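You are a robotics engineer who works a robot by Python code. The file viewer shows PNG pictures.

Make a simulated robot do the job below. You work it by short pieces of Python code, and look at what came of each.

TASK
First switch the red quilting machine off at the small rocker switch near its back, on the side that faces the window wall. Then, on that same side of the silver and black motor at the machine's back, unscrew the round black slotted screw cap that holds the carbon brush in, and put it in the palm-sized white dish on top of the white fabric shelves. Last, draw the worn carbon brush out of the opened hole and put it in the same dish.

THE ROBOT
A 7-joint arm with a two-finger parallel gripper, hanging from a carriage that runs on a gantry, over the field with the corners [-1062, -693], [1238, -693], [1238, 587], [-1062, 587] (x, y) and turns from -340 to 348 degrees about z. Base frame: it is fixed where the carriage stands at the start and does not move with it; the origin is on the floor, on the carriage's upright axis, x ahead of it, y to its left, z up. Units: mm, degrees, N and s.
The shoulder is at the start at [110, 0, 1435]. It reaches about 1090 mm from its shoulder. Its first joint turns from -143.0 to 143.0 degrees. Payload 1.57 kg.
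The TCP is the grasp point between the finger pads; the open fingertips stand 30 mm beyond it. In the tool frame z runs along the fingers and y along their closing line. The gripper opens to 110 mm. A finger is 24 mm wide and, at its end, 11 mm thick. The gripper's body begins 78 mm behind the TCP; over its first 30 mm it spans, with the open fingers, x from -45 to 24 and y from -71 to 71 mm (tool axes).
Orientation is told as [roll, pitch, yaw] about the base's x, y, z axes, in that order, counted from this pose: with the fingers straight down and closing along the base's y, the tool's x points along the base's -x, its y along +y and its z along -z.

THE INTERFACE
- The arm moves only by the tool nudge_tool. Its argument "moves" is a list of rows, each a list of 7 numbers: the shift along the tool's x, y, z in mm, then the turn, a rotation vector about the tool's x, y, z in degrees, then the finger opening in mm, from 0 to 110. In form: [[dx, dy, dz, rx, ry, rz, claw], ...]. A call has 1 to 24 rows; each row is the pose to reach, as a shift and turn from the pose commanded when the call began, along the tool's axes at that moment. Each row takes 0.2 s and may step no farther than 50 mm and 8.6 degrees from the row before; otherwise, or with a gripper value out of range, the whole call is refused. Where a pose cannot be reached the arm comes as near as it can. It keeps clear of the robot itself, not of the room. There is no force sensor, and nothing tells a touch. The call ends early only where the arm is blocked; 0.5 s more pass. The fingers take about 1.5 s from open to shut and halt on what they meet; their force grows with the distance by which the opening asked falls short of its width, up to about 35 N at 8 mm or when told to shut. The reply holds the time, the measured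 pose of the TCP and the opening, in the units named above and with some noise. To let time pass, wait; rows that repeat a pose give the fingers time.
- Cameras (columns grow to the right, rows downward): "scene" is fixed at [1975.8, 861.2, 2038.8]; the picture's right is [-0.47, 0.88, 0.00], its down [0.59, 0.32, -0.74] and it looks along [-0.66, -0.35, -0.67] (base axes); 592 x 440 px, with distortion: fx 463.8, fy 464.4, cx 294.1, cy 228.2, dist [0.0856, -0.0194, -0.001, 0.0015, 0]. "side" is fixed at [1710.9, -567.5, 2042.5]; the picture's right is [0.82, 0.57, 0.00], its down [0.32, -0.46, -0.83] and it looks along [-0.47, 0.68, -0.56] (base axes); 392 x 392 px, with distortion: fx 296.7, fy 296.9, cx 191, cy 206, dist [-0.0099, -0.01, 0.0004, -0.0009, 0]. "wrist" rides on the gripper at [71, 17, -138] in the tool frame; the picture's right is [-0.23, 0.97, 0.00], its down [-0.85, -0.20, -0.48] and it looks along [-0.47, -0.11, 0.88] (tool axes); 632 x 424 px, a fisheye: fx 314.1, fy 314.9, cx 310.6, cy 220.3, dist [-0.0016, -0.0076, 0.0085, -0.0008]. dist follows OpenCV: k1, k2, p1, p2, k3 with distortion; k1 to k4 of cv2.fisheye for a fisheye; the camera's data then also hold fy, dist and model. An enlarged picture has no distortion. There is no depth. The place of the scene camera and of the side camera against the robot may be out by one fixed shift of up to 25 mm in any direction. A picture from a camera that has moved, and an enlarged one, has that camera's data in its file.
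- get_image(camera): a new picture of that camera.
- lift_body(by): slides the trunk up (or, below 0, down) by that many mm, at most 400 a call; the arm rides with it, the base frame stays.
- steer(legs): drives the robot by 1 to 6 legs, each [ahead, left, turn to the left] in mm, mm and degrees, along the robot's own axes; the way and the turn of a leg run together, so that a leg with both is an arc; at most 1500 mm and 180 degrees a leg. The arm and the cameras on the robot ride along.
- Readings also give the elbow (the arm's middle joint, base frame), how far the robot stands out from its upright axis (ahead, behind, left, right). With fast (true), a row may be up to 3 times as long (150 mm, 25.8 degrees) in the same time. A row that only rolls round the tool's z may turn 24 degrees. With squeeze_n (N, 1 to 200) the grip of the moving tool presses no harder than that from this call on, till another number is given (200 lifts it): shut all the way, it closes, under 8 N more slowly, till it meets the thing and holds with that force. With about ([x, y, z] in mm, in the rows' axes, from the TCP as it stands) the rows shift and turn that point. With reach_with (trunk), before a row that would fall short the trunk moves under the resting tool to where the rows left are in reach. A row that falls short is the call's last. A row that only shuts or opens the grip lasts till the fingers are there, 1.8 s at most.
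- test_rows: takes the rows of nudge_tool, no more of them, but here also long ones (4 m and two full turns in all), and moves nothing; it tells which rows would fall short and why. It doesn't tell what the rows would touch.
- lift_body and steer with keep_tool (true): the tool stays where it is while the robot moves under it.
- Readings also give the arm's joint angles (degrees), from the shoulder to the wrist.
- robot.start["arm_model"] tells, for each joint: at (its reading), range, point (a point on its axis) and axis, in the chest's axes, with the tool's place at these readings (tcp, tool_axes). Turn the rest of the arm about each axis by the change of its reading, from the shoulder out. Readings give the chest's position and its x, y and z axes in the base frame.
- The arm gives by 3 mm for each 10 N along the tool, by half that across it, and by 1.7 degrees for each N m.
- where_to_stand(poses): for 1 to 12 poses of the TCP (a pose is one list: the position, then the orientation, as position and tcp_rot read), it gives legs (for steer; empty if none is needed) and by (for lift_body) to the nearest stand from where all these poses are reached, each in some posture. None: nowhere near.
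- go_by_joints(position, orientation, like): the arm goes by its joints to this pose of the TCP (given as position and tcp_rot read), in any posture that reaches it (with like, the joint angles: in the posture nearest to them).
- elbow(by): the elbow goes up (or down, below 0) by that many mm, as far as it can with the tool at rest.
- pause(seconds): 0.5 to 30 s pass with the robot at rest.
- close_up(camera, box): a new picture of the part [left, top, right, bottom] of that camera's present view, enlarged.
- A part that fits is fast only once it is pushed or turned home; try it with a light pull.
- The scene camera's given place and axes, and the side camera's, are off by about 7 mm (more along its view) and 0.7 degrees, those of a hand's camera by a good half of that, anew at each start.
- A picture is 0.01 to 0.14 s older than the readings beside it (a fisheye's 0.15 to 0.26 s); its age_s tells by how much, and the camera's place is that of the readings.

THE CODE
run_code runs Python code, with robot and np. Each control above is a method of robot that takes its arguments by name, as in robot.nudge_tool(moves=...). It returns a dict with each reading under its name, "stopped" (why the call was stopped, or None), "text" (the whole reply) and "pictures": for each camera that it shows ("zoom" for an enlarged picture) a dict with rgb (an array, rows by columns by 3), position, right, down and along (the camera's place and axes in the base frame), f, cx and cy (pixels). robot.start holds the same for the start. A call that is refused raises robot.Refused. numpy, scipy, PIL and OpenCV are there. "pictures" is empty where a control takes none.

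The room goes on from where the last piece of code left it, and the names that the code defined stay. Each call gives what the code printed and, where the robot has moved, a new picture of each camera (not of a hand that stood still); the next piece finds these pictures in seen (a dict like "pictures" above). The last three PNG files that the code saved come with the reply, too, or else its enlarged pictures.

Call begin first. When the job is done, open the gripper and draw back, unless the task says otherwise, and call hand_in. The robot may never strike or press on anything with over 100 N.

Request:
begin()

```text
The code runs in /workdir/runs/start0.
clock: 0.0
position: [701.8, 110.2, 1161.1]
tcp_rot: [0.0, 0.0, -0.1]
finger_gap: 110.0
joint angles: [40.3, 37.2, -31.3, 4.9, 21.8, -39.3, 31.3]
elbow: [518.7, -1.2, 1400.6]
trunk travel left (down, up): [-528.0, 67.0]
robot x, y, heading: [-0.8, 0.5, -0.1]
stands out: [768.0, 140.0, 181.0, 193.0]
chest position: [0.3, -0.9, 1350.0]
chest axes: [[1.0, 0.0, 0.0], [0.0, 1.0, 0.0], [0.0, 0.0, 1.0]]
at 0 s; pictures: scene, wrist, side
```

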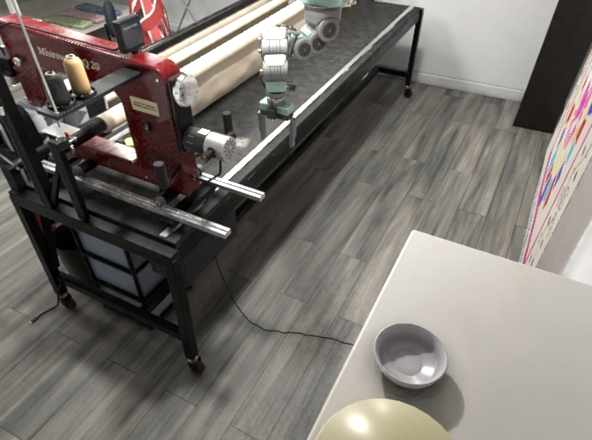

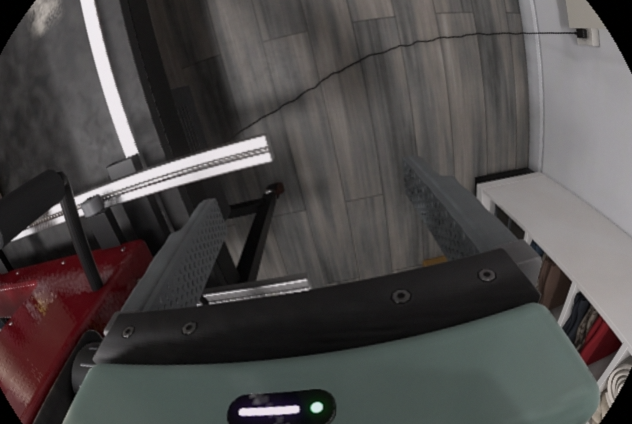

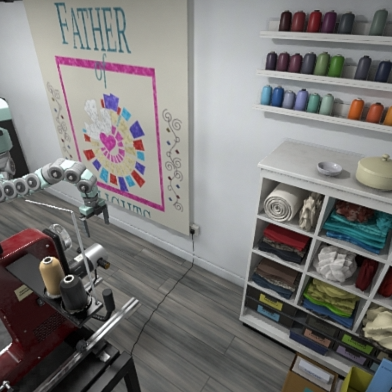

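```python
import json
s=robot.start
for k,v in s.items():
    if k=='pictures':
        for c,p in v.items():
            print(c,{a:(b if a!='rgb' else b.shape) for a,b in p.items()})
    else: print(k,v)
from PIL import Image
def save(p,name,scale=1):
    im=Image.fromarray(np.asarray(p['rgb']).astype(np.uint8))
    if scale!=1: im=im.resize((int(im.width*scale),int(im.height*scale)),Image.LANCZOS)
    im.save(name)
z=robot.close_up(camera='scene',box=[150,90,290,200])
print({a:(b if a!='rgb' else b.shape) for a,b in z['pictures']['zoom'].items()})
save(z['pictures']['zoom'],'a.png')
z=robot.close_up(camera='side',box=[0,180,150,330])
save(z['pictures']['zoom'],'b.png')
```

```text
stopped None
text clock: 0.0
position: [701.8, 110.2, 1161.1]
tcp_rot: [0.0, 0.0, -0.1]
finger_gap: 110.0
joint angles: [40.3, 37.2, -31.3, 4.9, 21.8, -39.3, 31.3]
elbow: [518.7, -1.2, 1400.6]
trunk travel left (down, up): [-528.0, 67.0]
robot x, y, heading: [-0.8, 0.5, -0.1]
stands out: [768.0, 140.0, 181.0, 193.0]
chest position: [0.3, -0.9, 1350.0]
chest axes: [[1.0, 0.0, 0.0], [0.0, 1.0, 0.0], [0.0, 0.0, 1.0]]
clock 0.0
position [701.8, 110.2, 1161.1]
tcp_rot [0.0, 0.0, -0.1]
finger_gap 110.0
joint angles [40.3, 37.2, -31.3, 4.9, 21.8, -39.3, 31.3]
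elbow [518.7, -1.2, 1400.6]
trunk travel left (down, up) [-528.0, 67.0]
robot x, y, heading [-0.8, 0.5, -0.1]
stands out [768.0, 140.0, 181.0, 193.0]
chest position [0.3, -0.9, 1350.0]
chest axes [[1.0, 0.0, 0.0], [0.0, 1.0, 0.0], [0.0, 0.0, 1.0]]
scene {'position': array([1975.8,  861.2, 2038.8]), 'right': array([-0.4729,  0.8811,  0.    ]), 'down': array([ 0.5879,  0.3156, -0.7448]), 'along': array([-0.6563, -0.3523, -0.6672]), 'f': 463.8, 'cx': 294.1, 'cy': 228.2, 'fy': 464.4, 'dist': array([ 0.0856, -0.0194, -0.001 ,  0.0015,  0.    ]), 'model': 'radial', 'age_s': 0.074, 'rgb': (440, 592, 3)}
wrist {'position': array([ 630.1,  125.4, 1300.9]), 'right': array([ 2.261e-01,  9.741e-01, -1.000e-04]), 'down': array([ 0.8551, -0.1984,  0.4789]), 'along': array([ 0.4666, -0.1084, -0.8779]), 'f': 314.1, 'cx': 310.6, 'cy': 220.3, 'fy': 314.9, 'dist': array([-0.0016, -0.0076,  0.0085, -0.0008]), 'model': 'fisheye', 'age_s': 0.217, 'rgb': (424, 632, 3)}
side {'position': array([1710.9, -567.5, 2042.5]), 'right': array([0.8231, 0.5679, 0.    ]), 'down': array([ 0.3152, -0.4569, -0.8318]), 'along': array([-0.4724,  0.6846, -0.5551]), 'f': 296.7, 'cx': 191.0, 'cy': 206.0, 'fy': 296.9, 'dist': array([-0.0099, -0.01  ,  0.0004, -0.0009,  0.    ]), 'model': 'radial', 'age_s': 0.052, 'rgb': (392, 392, 3)}
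arm_model {'at': [40.26, 37.23, -31.32, 4.87, 21.84, -39.34, 31.29], 'range': [[-141.0, 141.0], [-24.0, 37.0], [-36.0, 36.0], [-17.0, 37.0], [-164.0, 164.0], [-39.0, 39.0], [-172.0, 172.0]], 'point': [[110.0, 0.0, 85.0], [188.0, -66.0, -69.3], [295.5, -112.7, -24.6], [517.8, -1.5, 49.8], [566.9, 28.4, 80.4], [701.4, 110.1, 45.0], [701.4, 110.1, -15.0]], 'axis': [[0.0, 0.0, -1.0], [-1.9388, -2.2893, 0.0], [0.5643, -0.4779, -1.8583], [1.3309, -3.536, 1.3136], [0.7542, 0.4585, 0.4701], [1.5583, -2.5635, 0.0004], [0.0003, 0.0, -1.0]], 'slides': [False, False, False, False, False, False, False], 'tcp': [701.4, 110.1, -188.0], 'tool_axes': [[-1.0, -0.0001, -0.0003], [-0.0001, 1.0, 0.0], [0.0003, 0.0, -1.0]]}
{'position': array([1975.8,  861.2, 2038.8]), 'right': array([-0.4729,  0.8811,  0.    ]), 'down': array([ 0.5879,  0.3156, -0.7448]), 'along': array([-0.6563, -0.3523, -0.6672]), 'f': 1890.2, 'cx': 595.8, 'cy': 557.6, 'age_s': 0.074, 'rgb': (444, 592, 3)}
at 0 s; pictures: a.png, b.png
```

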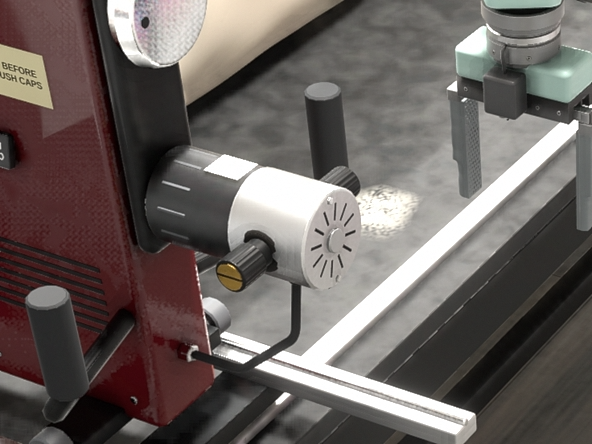

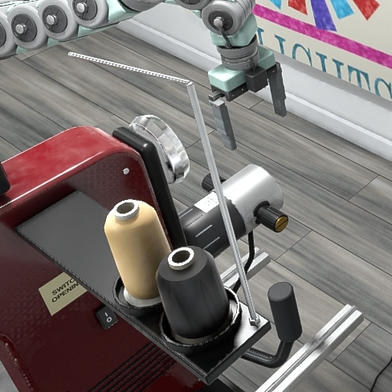

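```python
z1=robot.close_up(camera='scene',box=[110,80,210,155]); save(z1['pictures']['zoom'],'a.png',1.5)
z2=robot.close_up(camera='scene',box=[180,115,250,185]); save(z2['pictures']['zoom'],'b.png',1.5)
z3=robot.close_up(camera='side',box=[10,240,120,350]); save(z3['pictures']['zoom'],'c.png',2)
```

```text
at 0 s; pictures: a.png, b.png, c.png
```

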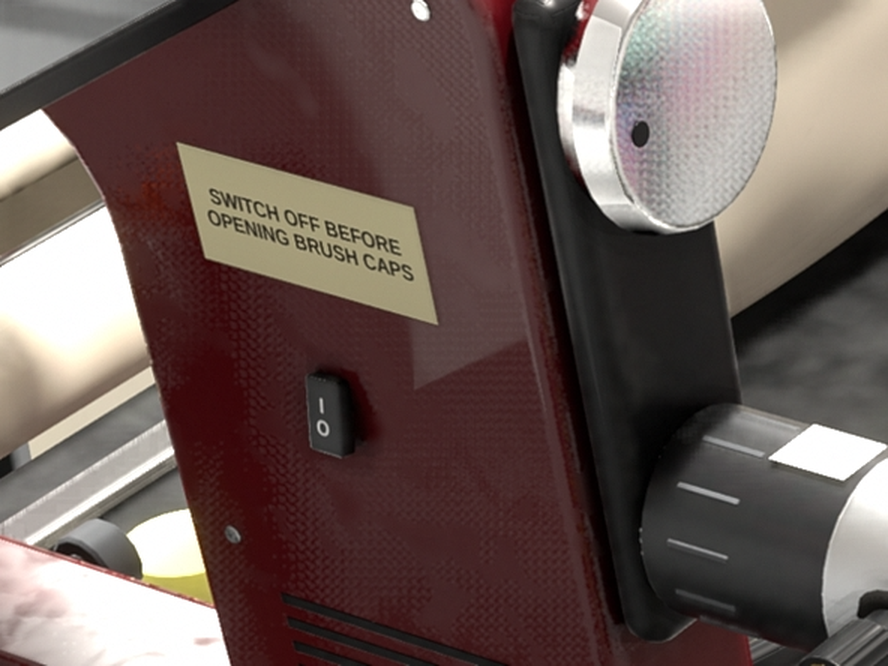

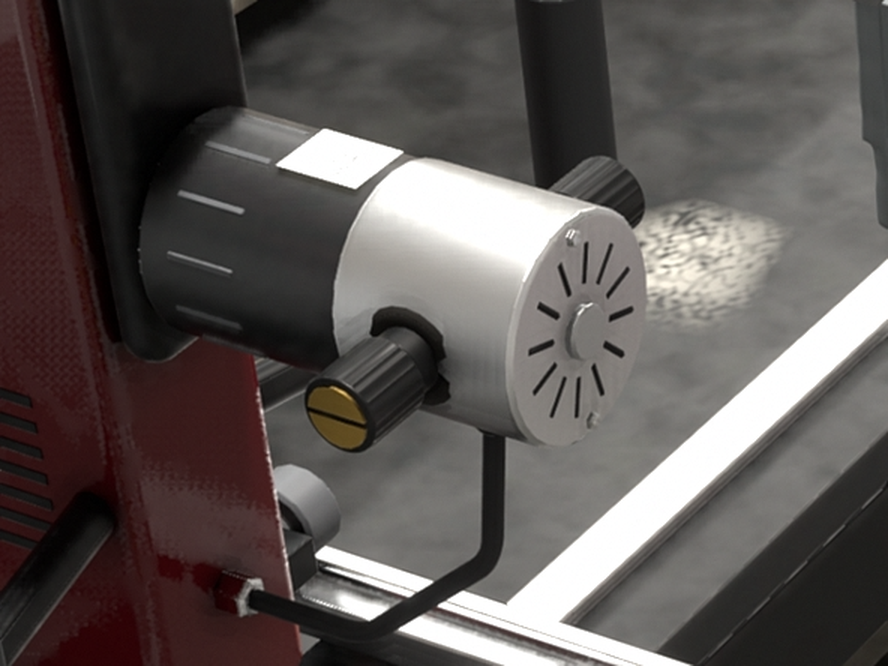

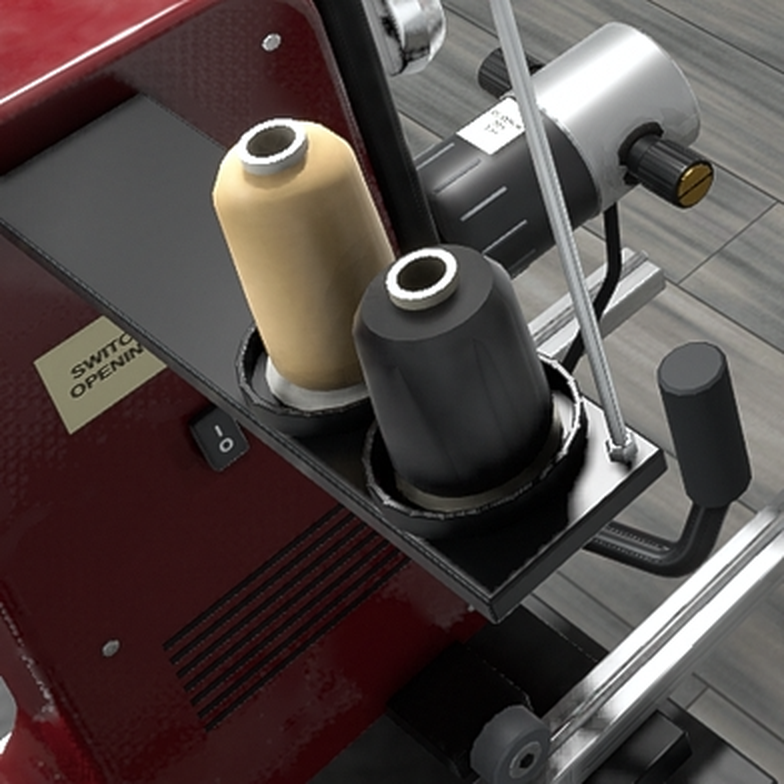

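```python
save(robot.get_image(camera='scene')['pictures']['scene'],'a.png',2.2)
save(robot.get_image(camera='side')['pictures']['side'],'b.png',2.6)
save(robot.get_image(camera='wrist')['pictures']['wrist'],'c.png',2)
```

```text
at 0 s; pictures: a.png, b.png, c.png
```

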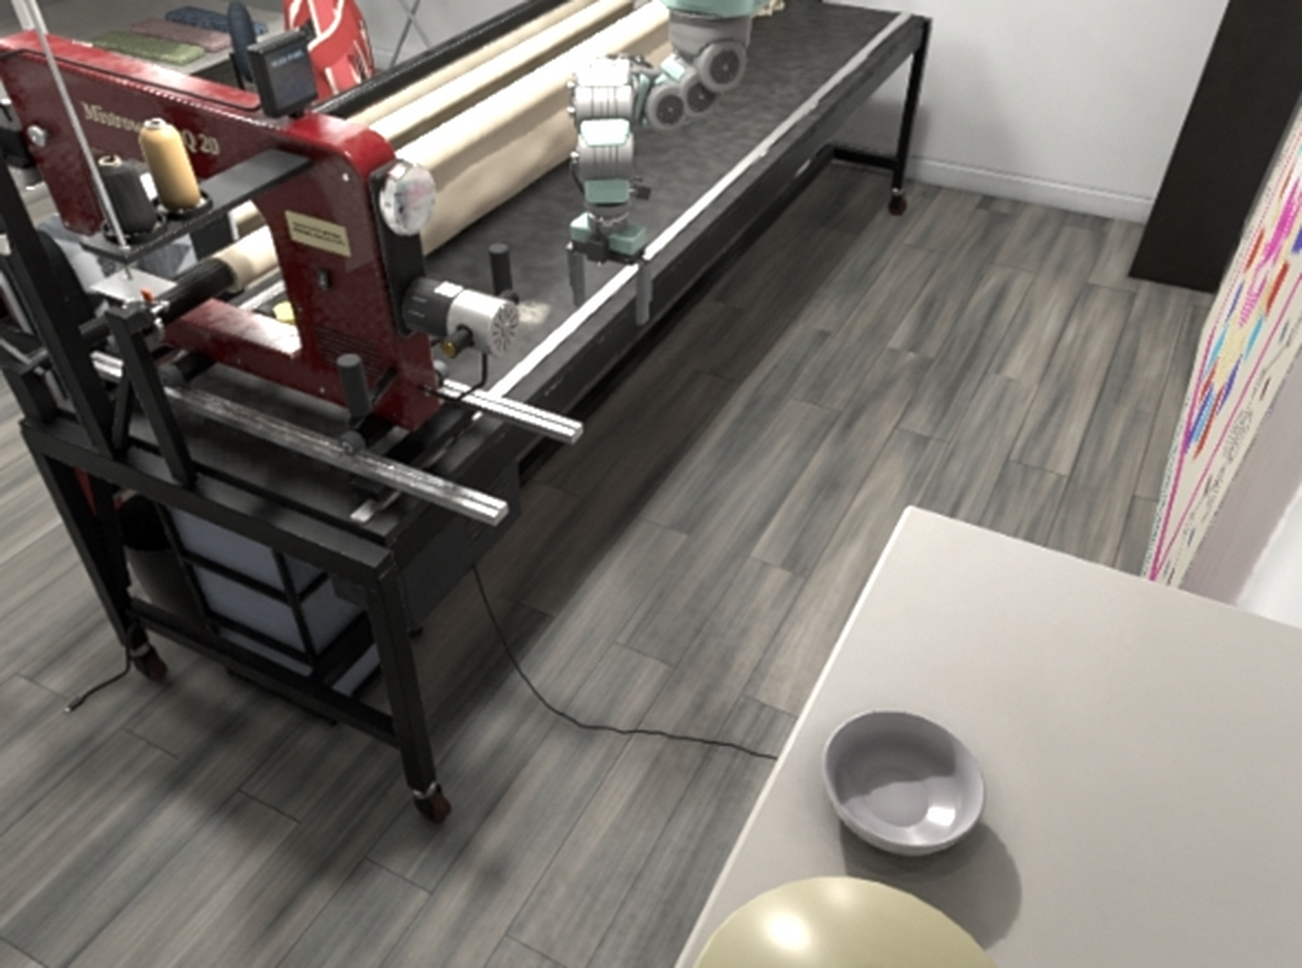

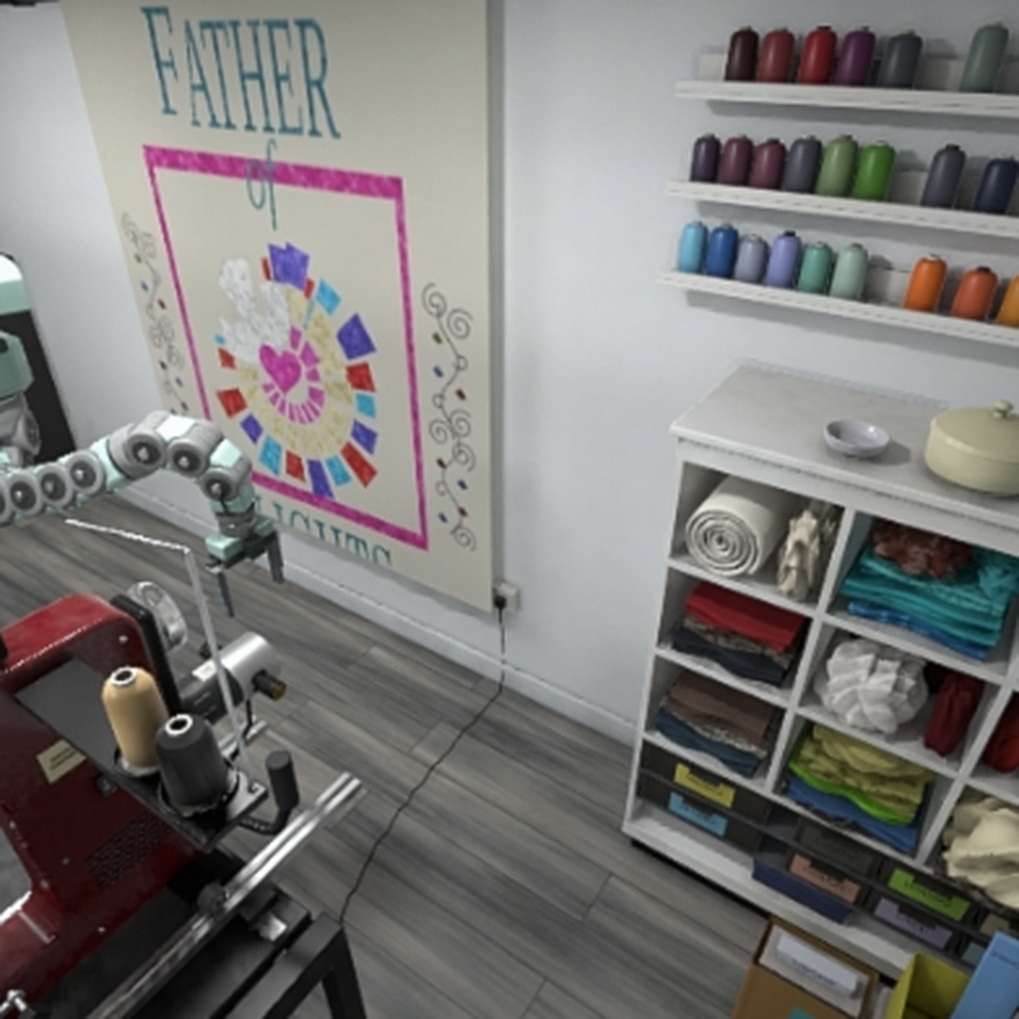

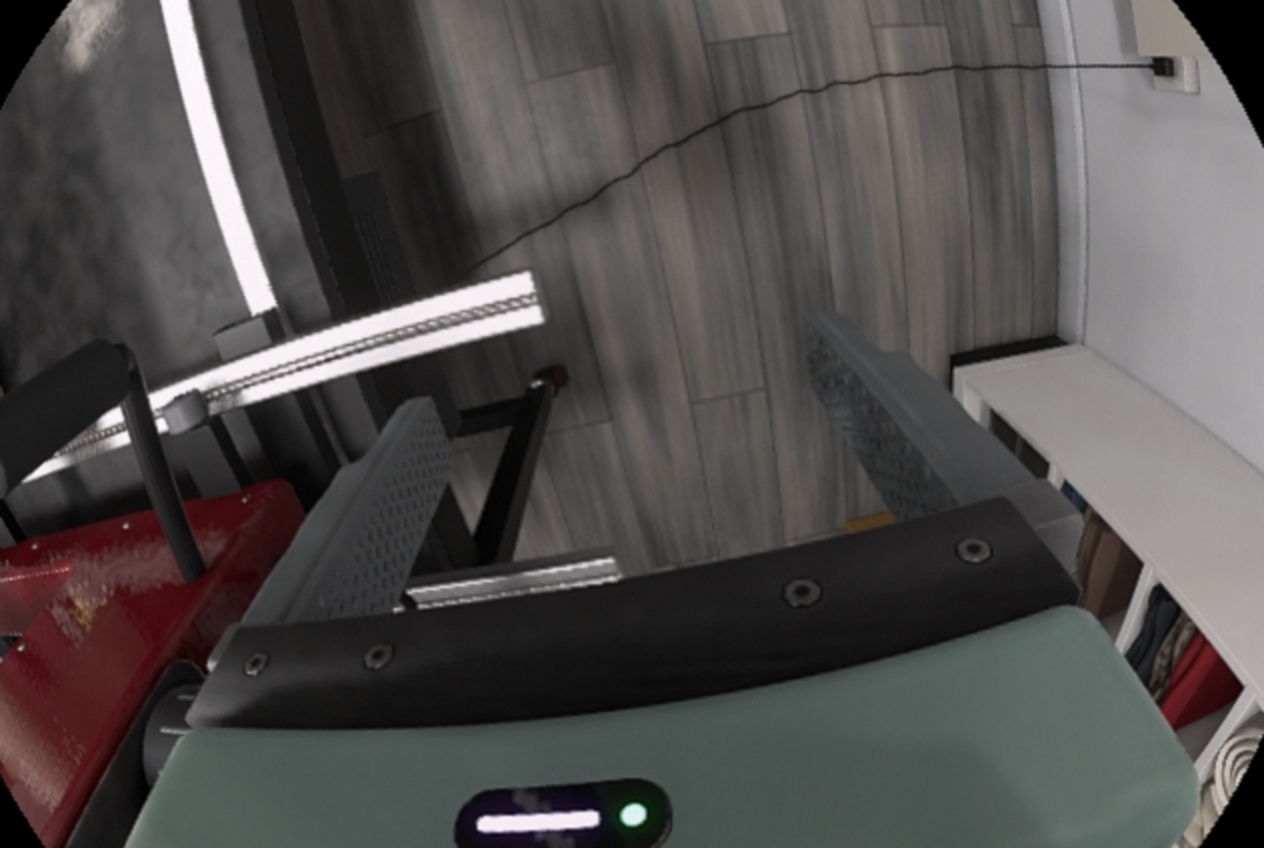

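```python
import cv2
from scipy.spatial.transform import Rotation as Rot
np.set_printoptions(precision=1,suppress=True,linewidth=150)
def ray(p,u,v):
    fx=p['f']; fy=p.get('fy',fx)
    K=np.array([[fx,0,p['cx']],[0,fy,p['cy']],[0,0,1.]])
    pt=np.array([[[u,v]]],float)
    if p.get('model')=='fisheye':
        xd=(u-p['cx'])/fx; yd=(v-p['cy'])/fy; td=np.hypot(xd,yd); th=td; k=p['dist']
        for i in range(30):
            th=td/(1+k[0]*th**2+k[1]*th**4+k[2]*th**6+k[3]*th**8)
        s=np.sin(th)/max(td,1e-9)
        d=np.array([xd*s,yd*s,np.cos(th)])
    elif p.get('model')=='radial':
        x,y=cv2.undistortPoints(pt,K,np.array(p['dist']))[0,0]; d=np.array([x,y,1])
    else:
        d=np.array([(u-p['cx'])/fx,(v-p['cy'])/fy,1])
    w=d[0]*np.array(p['right'])+d[1]*np.array(p['down'])+d[2]*np.array(p['along'])
    return np.array(p['position'],float),w/np.linalg.norm(w)
def proj(p,X):
    X=np.array(X,float)-p['position']
    c=np.array([X@p['right'],X@p['down'],X@p['along']])
    fx=p['f']; fy=p.get('fy',fx)
    if p.get('model')=='fisheye':
        r=np.hypot(c[0],c[1]); th=np.arctan2(r,c[2]); k=p['dist']
        td=th*(1+k[0]*th**2+k[1]*th**4+k[2]*th**6+k[3]*th**8)
        return np.array([p['cx']+fx*td*c[0]/max(r,1e-9),p['cy']+fy*td*c[1]/max(r,1e-9)])
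    x,y=c[0]/c[2],c[1]/c[2]
    if p.get('model')=='radial':
        k1,k2,p1,p2,k3=p['dist']; r2=x*x+y*y; g=1+k1*r2+k2*r2**2+k3*r2**3
        x,y=x*g+2*p1*x*y+p2*(r2+2*x*x), y*g+p1*(r2+2*y*y)+2*p2*x*y
    return np.array([p['cx']+fx*x,p['cy']+fy*y])
def tri(rays):
    A=np.zeros((3,3));b=np.zeros(3)
    for o,d in rays:
        M=np.eye(3)-np.outer(d,d);A+=M;b+=M@o
    X=np.linalg.solve(A,b)
    return X,np.array([np.linalg.norm(np.cross(X-o,d)) for o,d in rays])
def sray(p,u,v,s): return ray(p,(u+.5)/s-.5,(v+.5)/s-.5)
def hit(r,ax,val):
    o,d=r; return o+d*(val-o[ax])/d[ax]
Z1,Z2,Z3=[z['pictures']['zoom'] for z in (z1,z2,z3)]
SC=robot.start['pictures']['scene'];SD=robot.start['pictures']['side']
print('switch O',tri([sray(Z1,323,428,1.5),sray(Z3,226,445,2)]))
print('switch I',tri([sray(Z1,321,405,1.5),sray(Z3,219,430,2)]))
print('label bl',tri([sray(Z1,205,258,1.5),sray(Z3,71,432,2)]))
print('label tl',tri([sray(Z1,177,143,1.5),sray(Z3,35,362,2)]))
print('screw top',tri([sray(Z1,420,10,1.5),sray(Z3,271,42,2)]))
print('screw low',tri([sray(Z1,232,535,1.5),sray(Z3,111,648,2)]))
print('cap',tri([sray(Z2,336,417,1.5),sray(Z3,695,185,2)]))
print('handle top',tri([sray(SC,348,361,2.2),sray(Z3,692,368,2)]))
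print('spool y top',tri([sray(SC,153,124,2.2),sray(Z3,273,142,2)]))
print('spool b top',tri([sray(SC,110,161,2.2),sray(Z3,421,275,2)]))
print('rod base',tri([sray(SC,124,246,2.2),sray(Z3,622,448,2)]))
print('tray corner',tri([sray(SC,130,262,2.2),sray(Z3,667,460,2)]))
print('tray corner2',tri([sray(SC,80,240,2.2),sray(Z3,495,600,2)]))
print('rail end +x',tri([sray(SC,500,510,2.2),sray(SD,354,780,2.6)]))
print('rail end -x',tri([sray(SC,577,428,2.2),sray(SD,262,724,2.6)]))
print('dish',tri([sray(SC,903,780,2.2),sray(SD,856,434,2.6)]))
print('shelf corner',tri([sray(SC,911,507,2.2),sray(SD,672,426,2.6)]))
print('table corner',tri([sray(SC,385,555,2.2),sray(SD,335,920,2.6)]))
print('fingers',tri([sray(SC,643,322,2.2),sray(SD,279,582,2.6)]),tri([sray(SC,579,303,2.2),sray(SD,229,615,2.6)]))
```

```text
switch O (array([ 904.7, -312.9, 1185.1]), array([6.5, 6.5]))
switch I (array([ 903.2, -312.7, 1194.9]), array([6.5, 6.5]))
label bl (array([ 895.2, -367. , 1243.4]), array([7., 7.]))
label tl (array([ 894.9, -367.5, 1292.4]), array([6.5, 6.5]))
screw top (array([ 894.4, -223.9, 1378. ]), array([6.3, 6.3]))
screw low (array([ 895.3, -392.2, 1107.7]), array([6.9, 6.9]))
cap (array([ 936.6,  -43.3, 1159.2]), array([5.9, 5.9]))
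handle top (array([1047.9, -143.1, 1172.7]), array([6.3, 6.3]))
spool y top (array([1105.5, -323.4, 1508.2]), array([6.5, 6.5]))
spool b top (array([1181.7, -323.1, 1487.4]), array([5.8, 5.8]))
rod base (array([1226.5, -293.6, 1398.9]), array([3.9, 3.9]))
tray corner (array([1234.1, -281.5, 1384.1]), array([4.5, 4.5]))
tray corner2 (array([1237.5, -359.9, 1394.9]), array([4.2, 4.2]))
rail end +x (array([973.2,  44.1, 888.9]), array([3.5, 3.5]))
rail end -x (array([724.8,  42.2, 888.3]), array([0.1, 0.1]))
dish (array([1535.3,  826.7, 1426.5]), array([5., 5.]))
shelf corner (array([1220.7,  740.3, 1390.7]), array([3.8, 3.8]))
table corner (array([1081.3, -132.8,  791.6]), array([1., 1.]))
fingers (array([ 696.4,  168.5, 1141.7]), array([6.3, 6.3])) (array([ 698.9,   47.3, 1143.7]), array([6., 6.]))
at 0 s; pictures: none, as the robot has not moved
```

```python
R0=np.diag([-1.,1,-1])
def e2R(e): return Rot.from_euler('xyz',e,degrees=True).as_matrix()@R0
def R2e(R):
    import warnings
    with warnings.catch_warnings():
        warnings.simplefilter('ignore')
        return [float(a) for a in Rot.from_matrix(R@R0).as_euler('xyz',degrees=True)]
def Raim(az=0,pitch=0,roll=0):
    # tool points along -x, turned by az about base z, pitched down by pitch, rolled about +x(out) by roll (ccw seen from outside)
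    B=e2R([0,90,0])
    return Rot.from_euler('z',az,degrees=True).as_matrix()@Rot.from_euler('y',-pitch,degrees=True).as_matrix()@Rot.from_euler('x',roll,degrees=True).as_matrix()@B
print(Raim(),Raim(20,15))
def P(p,R): return [float(a) for a in p]+R2e(R)
for name,poses in [('cap',[P([930,-43,1150],Raim(0,0,r)) for r in (-120,-60,0,30)]+[P([1030,-43,1150],Raim())]),
                   ('sw',[P([930,-313,1180],Raim(15,10)),P([1000,-290,1190],Raim(15,10))]),
                   ('dish',[P([1535,827,1450],e2R([0,0,0]))])]:
    r=robot.where_to_stand(poses=poses); print(name,r['text'])
```

```text
[[-0.  0. -1.]
 [ 0.  1.  0.]
 [ 1.  0. -0.]] [[-0.2 -0.3 -0.9]
 [-0.1  0.9 -0.3]
 [ 1.   0.  -0.3]]
cap legs: None
by: None
sw legs: [[675.0, 225.0, 0.0]]
by: 0.0
dish legs: None
by: None
at 0 s; pictures: scene, wrist, side
```

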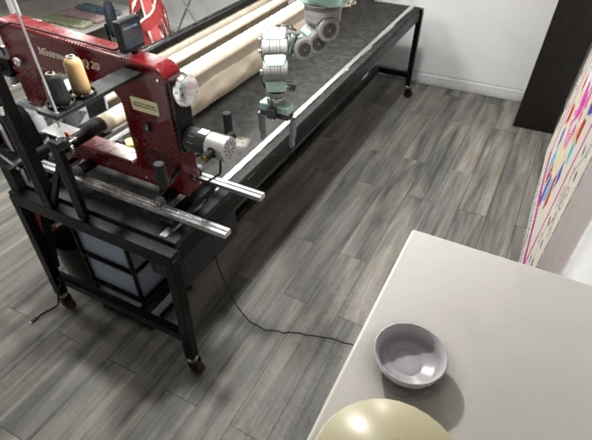

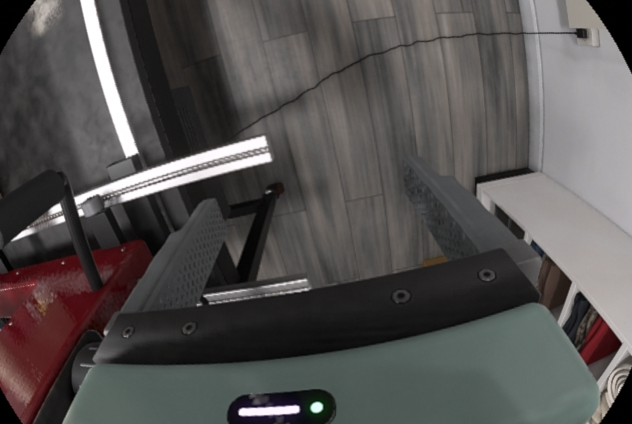

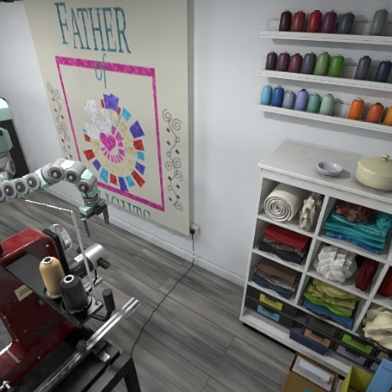

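```python
r=robot.steer(legs=[[0,300,0],[450,50,0]]); print(r['text'])
last=r
for name,poses in [('cap',[P([930,-43,1150],Raim(0,0,r)) for r in (-120,-60,0,30)]+[P([1030,-43,1150],Raim())]),
                   ('cap1',[P([930,-43,1150],Raim())]),
                   ('sw',[P([930,-313,1180],Raim(15,10)),P([1000,-290,1190],Raim(15,10))]),
                   ('dish',[P([1535,827,1450],e2R([0,0,0]))])]:
    r=robot.where_to_stand(poses=poses); print(name,r['text'])
```

```text
clock: 4.5
position: [1147.3, 461.8, 1160.6]
tcp_rot: [0.0, 0.0, -0.2]
finger_gap: 110.0
joint angles: [40.2, 37.2, -31.3, 4.9, 21.8, -39.3, 31.3]
elbow: [966.7, 350.3, 1397.8]
trunk travel left (down, up): [-528.0, 67.0]
robot x, y, heading: [445.8, 351.5, -0.2]
stands out: [768.0, 140.0, 181.0, 193.0]
chest position: [446.8, 352.6, 1349.0]
chest axes: [[1.0, -0.0014, 0.0], [0.0014, 1.0, 0.0], [0.0, 0.0, 1.0]]
cap legs: [[375.0, 75.0, 0.0]]
by: -100.0
cap1 legs: [[300.0, 75.0, 0.0]]
by: 0.0
sw legs: [[225.0, -150.0, 0.0]]
by: 0.0
dish legs: None
by: None
at 4 s; pictures: scene, wrist, side
```

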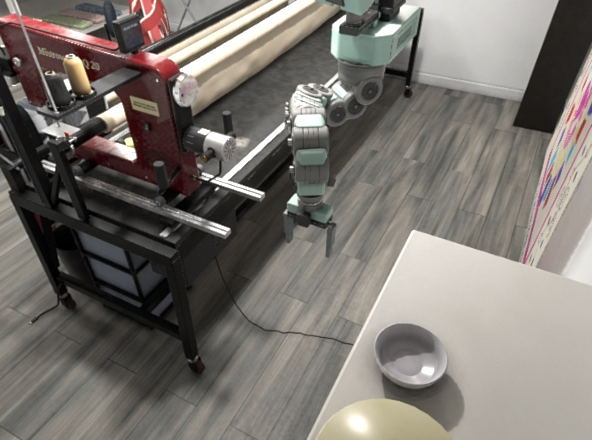

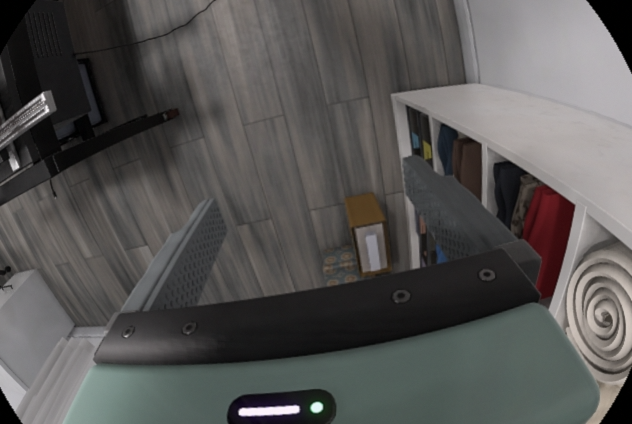

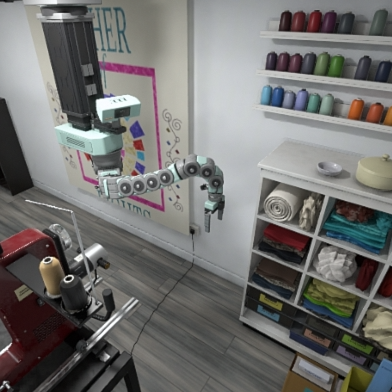

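```python
z=robot.close_up(camera='side',box=[40,70,240,270]); save(z['pictures']['zoom'],'a.png',2.5)
z=robot.close_up(camera='scene',box=[230,0,430,270]); save(z['pictures']['zoom'],'b.png',2)
for e in ([0,0,0],[0,-30,0],[0,-45,45],[0,-60,45],[0,-45,90]):
    print(e,robot.where_to_stand(poses=[P([1535,827,1450],e2R(e))])['text'])
```

```text
[0, 0, 0] legs: None
by: None
[0, -30, 0] legs: None
by: None
[0, -45, 45] legs: [[300.0, 150.0, 0.0]]
by: 0.0
[0, -60, 45] legs: [[225.0, 150.0, 0.0]]
by: 0.0
[0, -45, 90] legs: [[525.0, 0.0, 0.0]]
by: 0.0
at 4 s; pictures: scene, wrist, side, a.png, b.png
```

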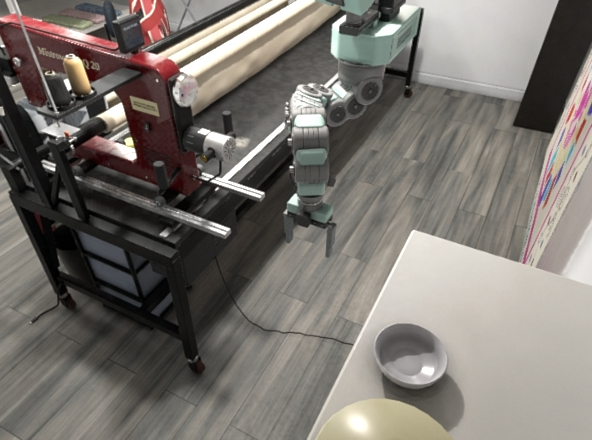

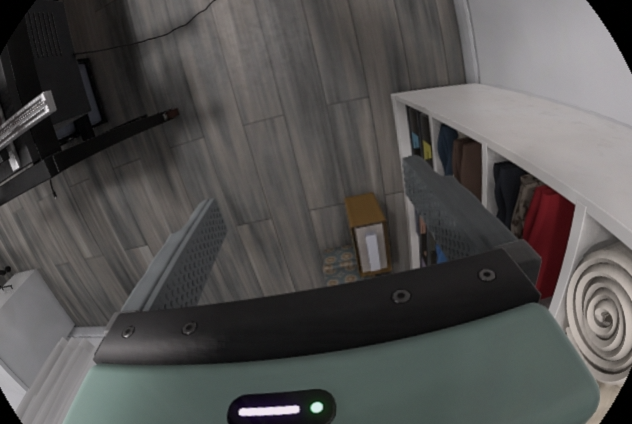

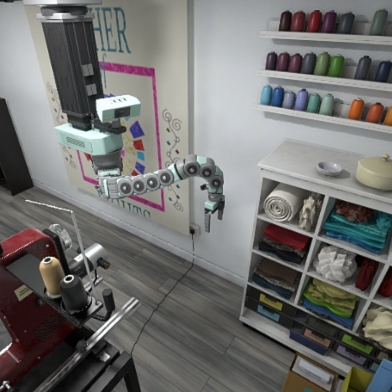

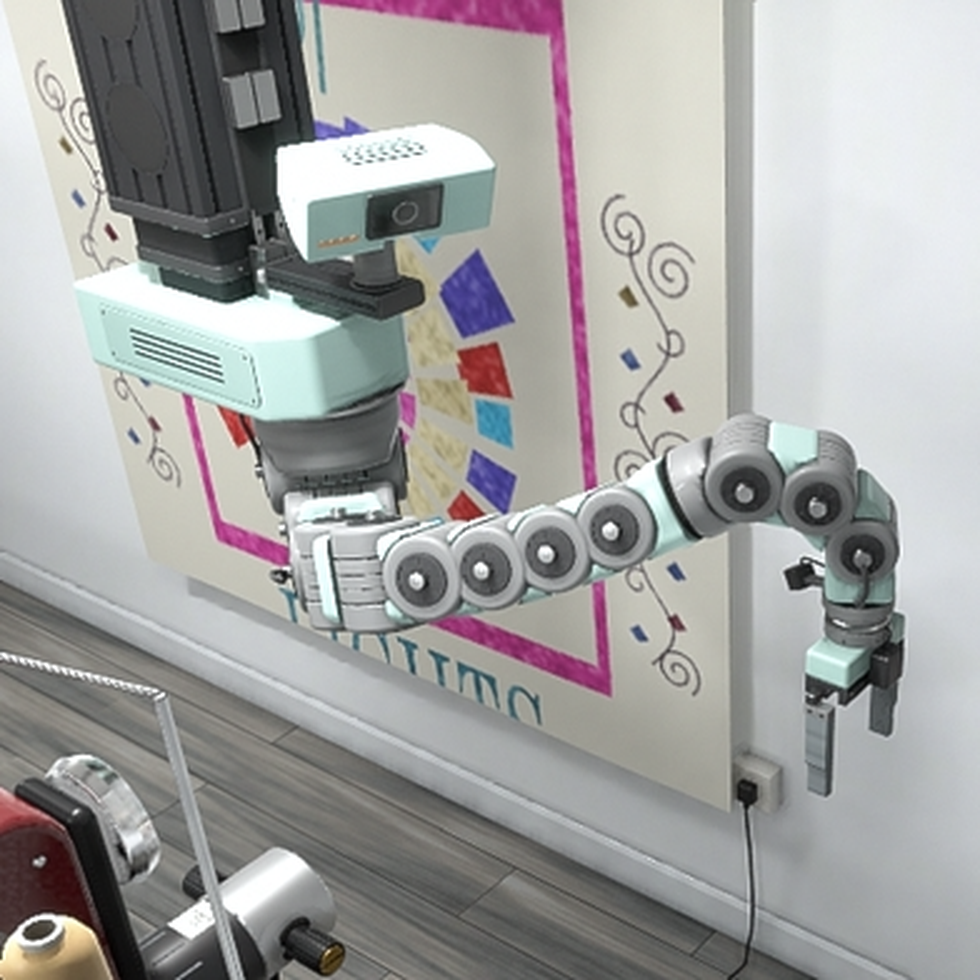

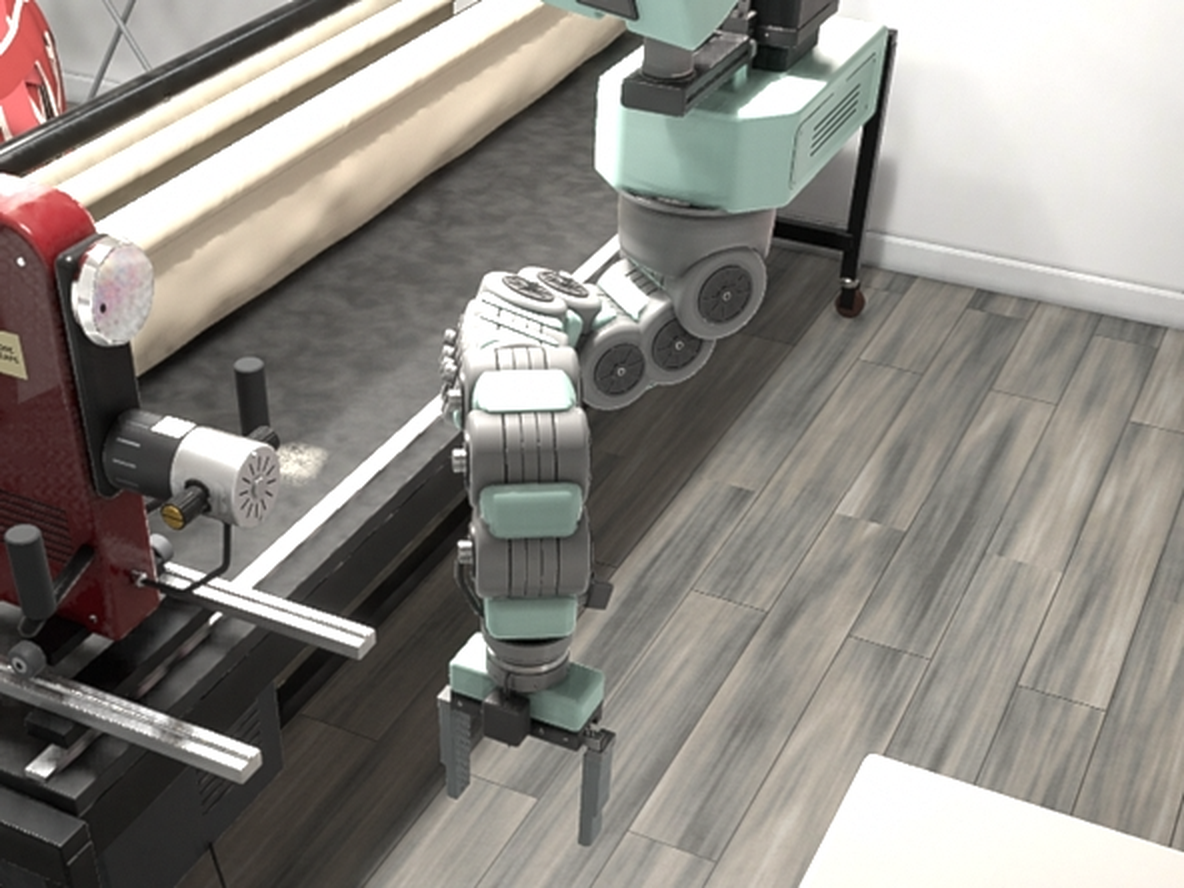

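```python
am=robot.start['arm_model']; q0=np.array(am['at']); mult=np.array([1,3,2,4,1,3,1])
def rv(a,deg): return Rot.from_rotvec(np.array(a,float)*np.radians(deg)).as_matrix()
Racc=np.eye(3); ax0=[]
for i in range(7):
    a=np.array(am['axis'][i]); a=a/np.linalg.norm(a)
    l=Racc.T@a; ax0.append(np.round(l)); print(i,np.round(l,3).tolist())
    Racc=Racc@rv(np.round(l),q0[i]*mult[i])
Rt0=np.round(Racc.T@np.array(am['tool_axes']).T,3); print(Rt0.tolist())
Rt0=np.round(Rt0)
chain=[(0,0),(1,0),(1,65),(1,65),(2,65),(2,65),(3,65),(3,65),(3,65),(3,65),(4,65),(5,60),(5,65),(5,65),(6,60)]
def rvf(a,deg):
    t=np.radians(deg);K=np.array([[0,-a[2],a[1]],[a[2],0,-a[0]],[-a[1],a[0],0]])
    return np.eye(3)+np.sin(t)*K+(1-np.cos(t))*K@K
def fk(q,base=(0,0,0,0)):
    R=rvf([0,0,1],base[3]); p=np.array(base[:3],float)+R@np.array([110,0,0.]); pts=[]
    for j,L in chain:
        p=p-R[:,2]*L; pts.append(p); R=R@rvf(ax0[j],q[j])
    p=p-R[:,2]*173
    return p,R@Rt0,np.array(pts)
p,R,pts=fk(q0); print(p,R,pts)
print(fk(last['joint angles'],(*last['chest position'],last['robot x, y, heading'][2]))[0],last['position'])
```

```text
0 [0.0, 0.0, -1.0]
1 [-0.0, -1.0, 0.0]
2 [-1.0, -0.0, -0.0]
3 [0.0, -1.0, -0.0]
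4 [0.0, 0.0, -1.0]
5 [0.0, -1.0, -0.0]
6 [0.0, -0.0, -1.0]
[[-1.0, -0.0, 0.0], [-0.0, 1.0, -0.0], [-0.0, -0.0, -1.0]]
[ 700.8  110.4 -187.7] [[-1. -0.  0.]
 [-0.  1.  0.]
 [-0.  0. -1.]] [[ 110.     0.     0. ]
 [ 110.     0.     0. ]
 [ 140.   -25.4  -51.8]
 [ 187.8  -65.9  -69.2]
 [ 233.9 -104.9  -45.1]
 [ 295.1 -112.5  -24.6]
 [ 353.6  -86.4  -13.6]
 [ 410.3  -59.     2.5]
 [ 464.9  -30.7   23.6]
 [ 516.8   -1.5   49.6]
 [ 565.9   28.3   80.1]
 [ 611.1   55.8  108.3]
 [ 665.6   88.9   95.6]
 [ 700.8  110.4   45.3]
 [ 700.8  110.4  -14.7]]
[1148.8  461.5 1161.6] [1147.3, 461.8, 1160.6]
at 4 s; pictures: none, as the robot has not moved
```

```python
from scipy.optimize import least_squares
rng_=np.array(am['range']); mid=rng_.mean(1); half=(rng_[:,1]-rng_[:,0])/2
def ik(p,R,base,qi,wm=3.0,qref=None,wr=0.0):
    def f(q):
        pp,RR,_=fk(q,base)
        res=[pp-p,300*Rot.from_matrix(RR@R.T).as_rotvec(),wm*((q-mid)/half)**3]
        if qref is not None: res.append(wr*(q-qref)*mult)
        return np.concatenate(res)
    s=least_squares(f,np.clip(qi,rng_[:,0]+.01,rng_[:,1]-.01),bounds=(rng_[:,0],rng_[:,1]),max_nfev=60)
    return s.x,np.linalg.norm(s.fun[:6])
boxes={'body':([790,-1000,940],[897,-165,1425]),'wheel':([790,-170,1300],[905,-120,1430]),'motor':([800,-170,1105],[897,0,1197]),
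 'handle':([1030,-161,1040],[1066,-125,1170]),'harm':([895,-200,1020],[1060,-130,1070]),'tray':([895,-365,1365],[1240,-278,1520]),'rail':([955,-900,860],[990,50,895]),
 'table':([-2000,-1200,0],[1100,-110,830]),'shelf':([1215,735,0],[2600,1200,1392])}
def bd(X,b):
    d=np.maximum(np.maximum(np.array(b[0])-X,X-np.array(b[1])),0); return np.linalg.norm(d,axis=-1)
def clear(q,base):
    p,R,pts=fk(q,base)
    S=np.vstack([pts,(pts[1:]+pts[:-1])/2]); 
    out={k:float(bd(S,b).min()-55) for k,b in boxes.items()}
    k=min(out,key=out.get); return k,round(out[k])
import time
t=time.time()
for base in [(1000,450,1300,-45),(1100,450,1300,-60),(1150,450,1250,-90),(1200,500,1300,-90),(1000,350,1250,-45),(900,450,1300,-30),(1100,350,1300,-60)]:
    print(base)
    for nm,p,R in [('cap',[930,-43,1150],Raim()),('cap out',[1030,-43,1150],Raim()),('sw',[930,-305,1185],Raim(15,10))]:
        sols=[]
        for q5 in (-90,90):
            for q6 in (-25,25):
                q,e=ik(np.array(p),R,base,np.array([0,20,0,10,q5,q6,0.]))
                if e<2: sols.append(q); print('  ',nm,q,round(e,1),clear(q,base))
print(time.time()-t)
```

```text
(1000, 450, 1300, -45)
   cap [  32.     9.5  -16.2   26.9 -130.2  -30.1 -132.7] 0.0 ('handle', 35)
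   cap [ 35.    9.3 -20.4  26.6  43.8  29.   50.4] 0.0 ('handle', 35)
   cap [  32.     9.5  -16.2   26.9 -130.2  -30.1 -132.7] 0.0 ('handle', 35)
   cap [ 35.    9.3 -20.4  26.6  43.8  29.   50.4] 0.0 ('handle', 35)
   cap out [  23.3   11.4  -16.3   23.4 -135.9  -35.1 -128.7] 0.0 ('handle', 105)
   cap out [ 27.7  11.1 -20.9  22.9  38.2  34.4  54.5] 0.0 ('handle', 105)
   cap out [ 27.7  11.1 -20.9  22.9  38.2  34.4  54.5] 0.0 ('handle', 105)
   sw [   0.6   22.8   22.    10.6  -62.2  -29.9 -116.1] 0.0 ('handle', 58)
   sw [41.7 21.5 -9.7 14.2 88.4 32.  58.1] 0.0 ('handle', 58)
   sw [41.7 21.5 -9.7 14.2 88.4 32.  58.1] 0.0 ('handle', 58)
   sw [41.7 21.5 -9.7 14.2 88.4 32.  58.1] 0.0 ('handle', 58)
(1100, 450, 1300, -60)
   cap [  24.4    8.1  -16.6   29.6 -124.3  -26.2 -137.5] 0.0 ('handle', 35)
   cap [ 26.1   8.  -19.7  29.4  51.1  25.2  44.7] 0.0 ('handle', 35)
   cap [  24.4    8.1  -16.6   29.6 -124.3  -26.2 -137.5] 0.0 ('handle', 35)
   cap [ 26.1   8.  -19.7  29.4  51.1  25.2  44.7] 0.0 ('handle', 35)
   cap out [  12.8    9.2  -16.4   27.3 -133.2  -30.7 -133.1] 0.0 ('handle', 105)
   cap out [ 15.8   9.  -20.8  27.   40.7  29.6  50.3] 0.0 ('handle', 105)
   cap out [  12.8    9.2  -16.4   27.3 -133.2  -30.7 -133.1] 0.0 ('handle', 105)
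   cap out [ 15.8   9.  -20.8  27.   40.7  29.6  50.3] 0.0 ('handle', 105)
   sw [  -0.6   19.6   19.2   15.8  -55.9  -30.7 -125.7] 0.0 ('handle', 58)
   sw [ 39.7  19.8 -15.3  16.4  84.7  29.5  52.2] 0.0 ('handle', 58)
   sw [ 39.7  19.8 -15.3  16.4  84.7  29.5  52.2] 0.0 ('handle', 58)
(1150, 450, 1250, -90)
   cap [  -8.1    9.8  -17.4   31.  -127.1  -25.3 -146.3] 0.0 ('handle', 35)
   cap [ -7.3   9.7 -19.4  30.9  50.   24.6  35.2] 0.0 ('handle', 35)
   cap out [ -20.1   10.8  -16.1   28.6 -135.9  -29.9 -141.5] 0.0 ('handle', 105)
   cap out [-17.7  10.6 -20.3  28.4  38.2  28.8  41.9] 0.0 ('handle', 105)
   sw [ -30.7   20.5   19.5   17.2  -56.8  -31.7 -133.2] 0.0 ('handle', 58)
   sw [  8.6  20.8 -15.7  17.6  83.8  30.1  44.7] 0.0 ('handle', 58)
   sw [  8.6  20.8 -15.7  17.6  83.8  30.1  44.7] 0.0 ('handle', 58)
(1200, 500, 1300, -90)
   cap [   3.4    9.3  -16.2   27.6 -118.3  -25.6 -136. ] 0.0 ('handle', 35)
   cap [  5.4   9.2 -19.1  27.4  57.3  24.7  45.8] 0.0 ('handle', 35)
   cap [  5.4   9.2 -19.1  27.4  57.3  24.7  45.8] 0.0 ('handle', 35)
   cap out [  -8.9   10.   -16.    26.2 -127.1  -29.6 -132.2] 0.0 ('handle', 105)
   cap out [ -5.8   9.8 -20.1  25.9  47.   28.6  50.6] 0.0 ('handle', 105)
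   sw [ -29.    23.    19.6   10.8  -58.8  -26.5 -119. ] 0.0 ('handle', 58)
   sw [ 12.   22.  -12.   13.3  93.   28.7  57.8] 0.0 ('handle', 58)
   sw [ 12.   22.  -12.   13.3  93.   28.7  57.8] 0.0 ('handle', 58)
(1000, 350, 1250, -45)
   cap [  18.6    8.4  -15.8   33.6 -137.8  -27.1 -148.6] 0.1 ('handle', 35)
   cap [ 19.3   8.5 -18.8  33.6  37.9  26.   34.4] 0.0 ('handle', 35)
   cap [ 19.3   8.5 -18.8  33.6  37.9  26.   34.4] 0.0 ('handle', 35)
   cap out [   9.4   10.   -15.5   29.6 -146.5  -32.4 -143.2] 0.0 ('handle', 105)
   cap out [ 12.    9.9 -20.9  29.5  26.5  31.2  42.1] 0.0 ('handle', 105)
   cap out [ 12.    9.9 -20.9  29.5  26.5  31.2  42.1] 0.0 ('handle', 105)
   sw [  43.4   18.1  -18.2   21.8 -109.7  -30.5 -142.6] 0.0 ('handle', 58)
   sw [ 43.8  18.1 -18.6  21.7  69.8  30.4  37.5] 0.0 ('handle', 58)
   sw [ 43.8  18.1 -18.6  21.7  69.8  30.4  37.5] 0.0 ('handle', 58)
   sw [ 43.8  18.1 -18.6  21.7  69.8  30.4  37.5] 0.0 ('handle', 58)
(900, 450, 1300, -30)
   cap [  41.8   11.9  -15.9   22.7 -132.7  -34.7 -127.7] 0.0 ('handle', 35)
   cap [ 46.3  11.6 -20.4  22.2  41.4  34.1  55.2] 0.0 ('handle', 35)
   cap [ 46.3  11.6 -20.4  22.2  41.4  34.1  55.2] 0.0 ('handle', 35)
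   sw [  15.4   27.6   16.     4.7  -76.1  -30.3 -102.7] 0.0 ('handle', 58)
   sw [ 21.8  26.1  11.7   7.1 103.8  31.5  72.9] 0.1 ('handle', 58)
   sw [ 16.4  27.3  15.3   5.2 104.2  30.5  76.3] 0.0 ('handle', 58)
(1100, 350, 1300, -60)
   cap [  12.3    4.4  -15.4   35.9 -125.7  -24.9 -146.9] 0.1 ('handle', 35)
   cap [ 12.4   4.4 -16.4  35.9  52.9  24.4  33.8] 0.1 ('handle', 35)
   cap [  12.3    4.4  -15.4   35.9 -125.7  -24.9 -146.9] 0.1 ('handle', 35)
   cap [ 12.4   4.4 -16.4  35.9  52.9  24.4  33.8] 0.1 ('handle', 35)
   cap out [  -1.2    5.7  -16.1   33.2 -139.9  -29.4 -139.9] 0.0 ('handle', 105)
   cap out [ -0.1   5.8 -20.2  33.2  34.5  28.   44.3] 0.0 ('handle', 105)
   cap out [  -1.2    5.7  -16.1   33.2 -139.9  -29.4 -139.9] 0.0 ('handle', 105)
   cap out [ -0.1   5.8 -20.1  33.2  34.5  28.   44.3] 0.0 ('handle', 105)
   sw [  35.2   14.7  -19.    24.4 -105.6  -26.9 -144.6] 0.0 ('handle', 58)
   sw [ 35.5  14.7 -19.3  24.4  74.   26.9  35.5] 0.0 ('handle', 58)
15.27545952796936
at 4 s; pictures: none, as the robot has not moved
```

```python
W=robot.get_image(camera='wrist')['pictures']['wrist']; save(W,'a.png',2)
for uv in [(90,330),(75,325),(45,300),(365,200),(340,265),(385,270),(470,82)]:
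    print(uv,hit(ray(W,*uv),2,0))
print(hit(ray(W,393,96),2,1385))
```

```text
(90, 330) [ 2334.9 -1620.8     0. ]
(75, 325) [ 2274.6 -1771.9    -0. ]
(45, 300) [ 1992.4 -1941.      0. ]
(365, 200) [1723.1  583.     0. ]
(340, 265) [2059.8  402.6    0. ]
(385, 270) [2152.5  631.6    0. ]
(470, 82) [1261.2 1146.9    0. ]
[1065.   457.6 1385. ]
at 4 s; pictures: a.png
```

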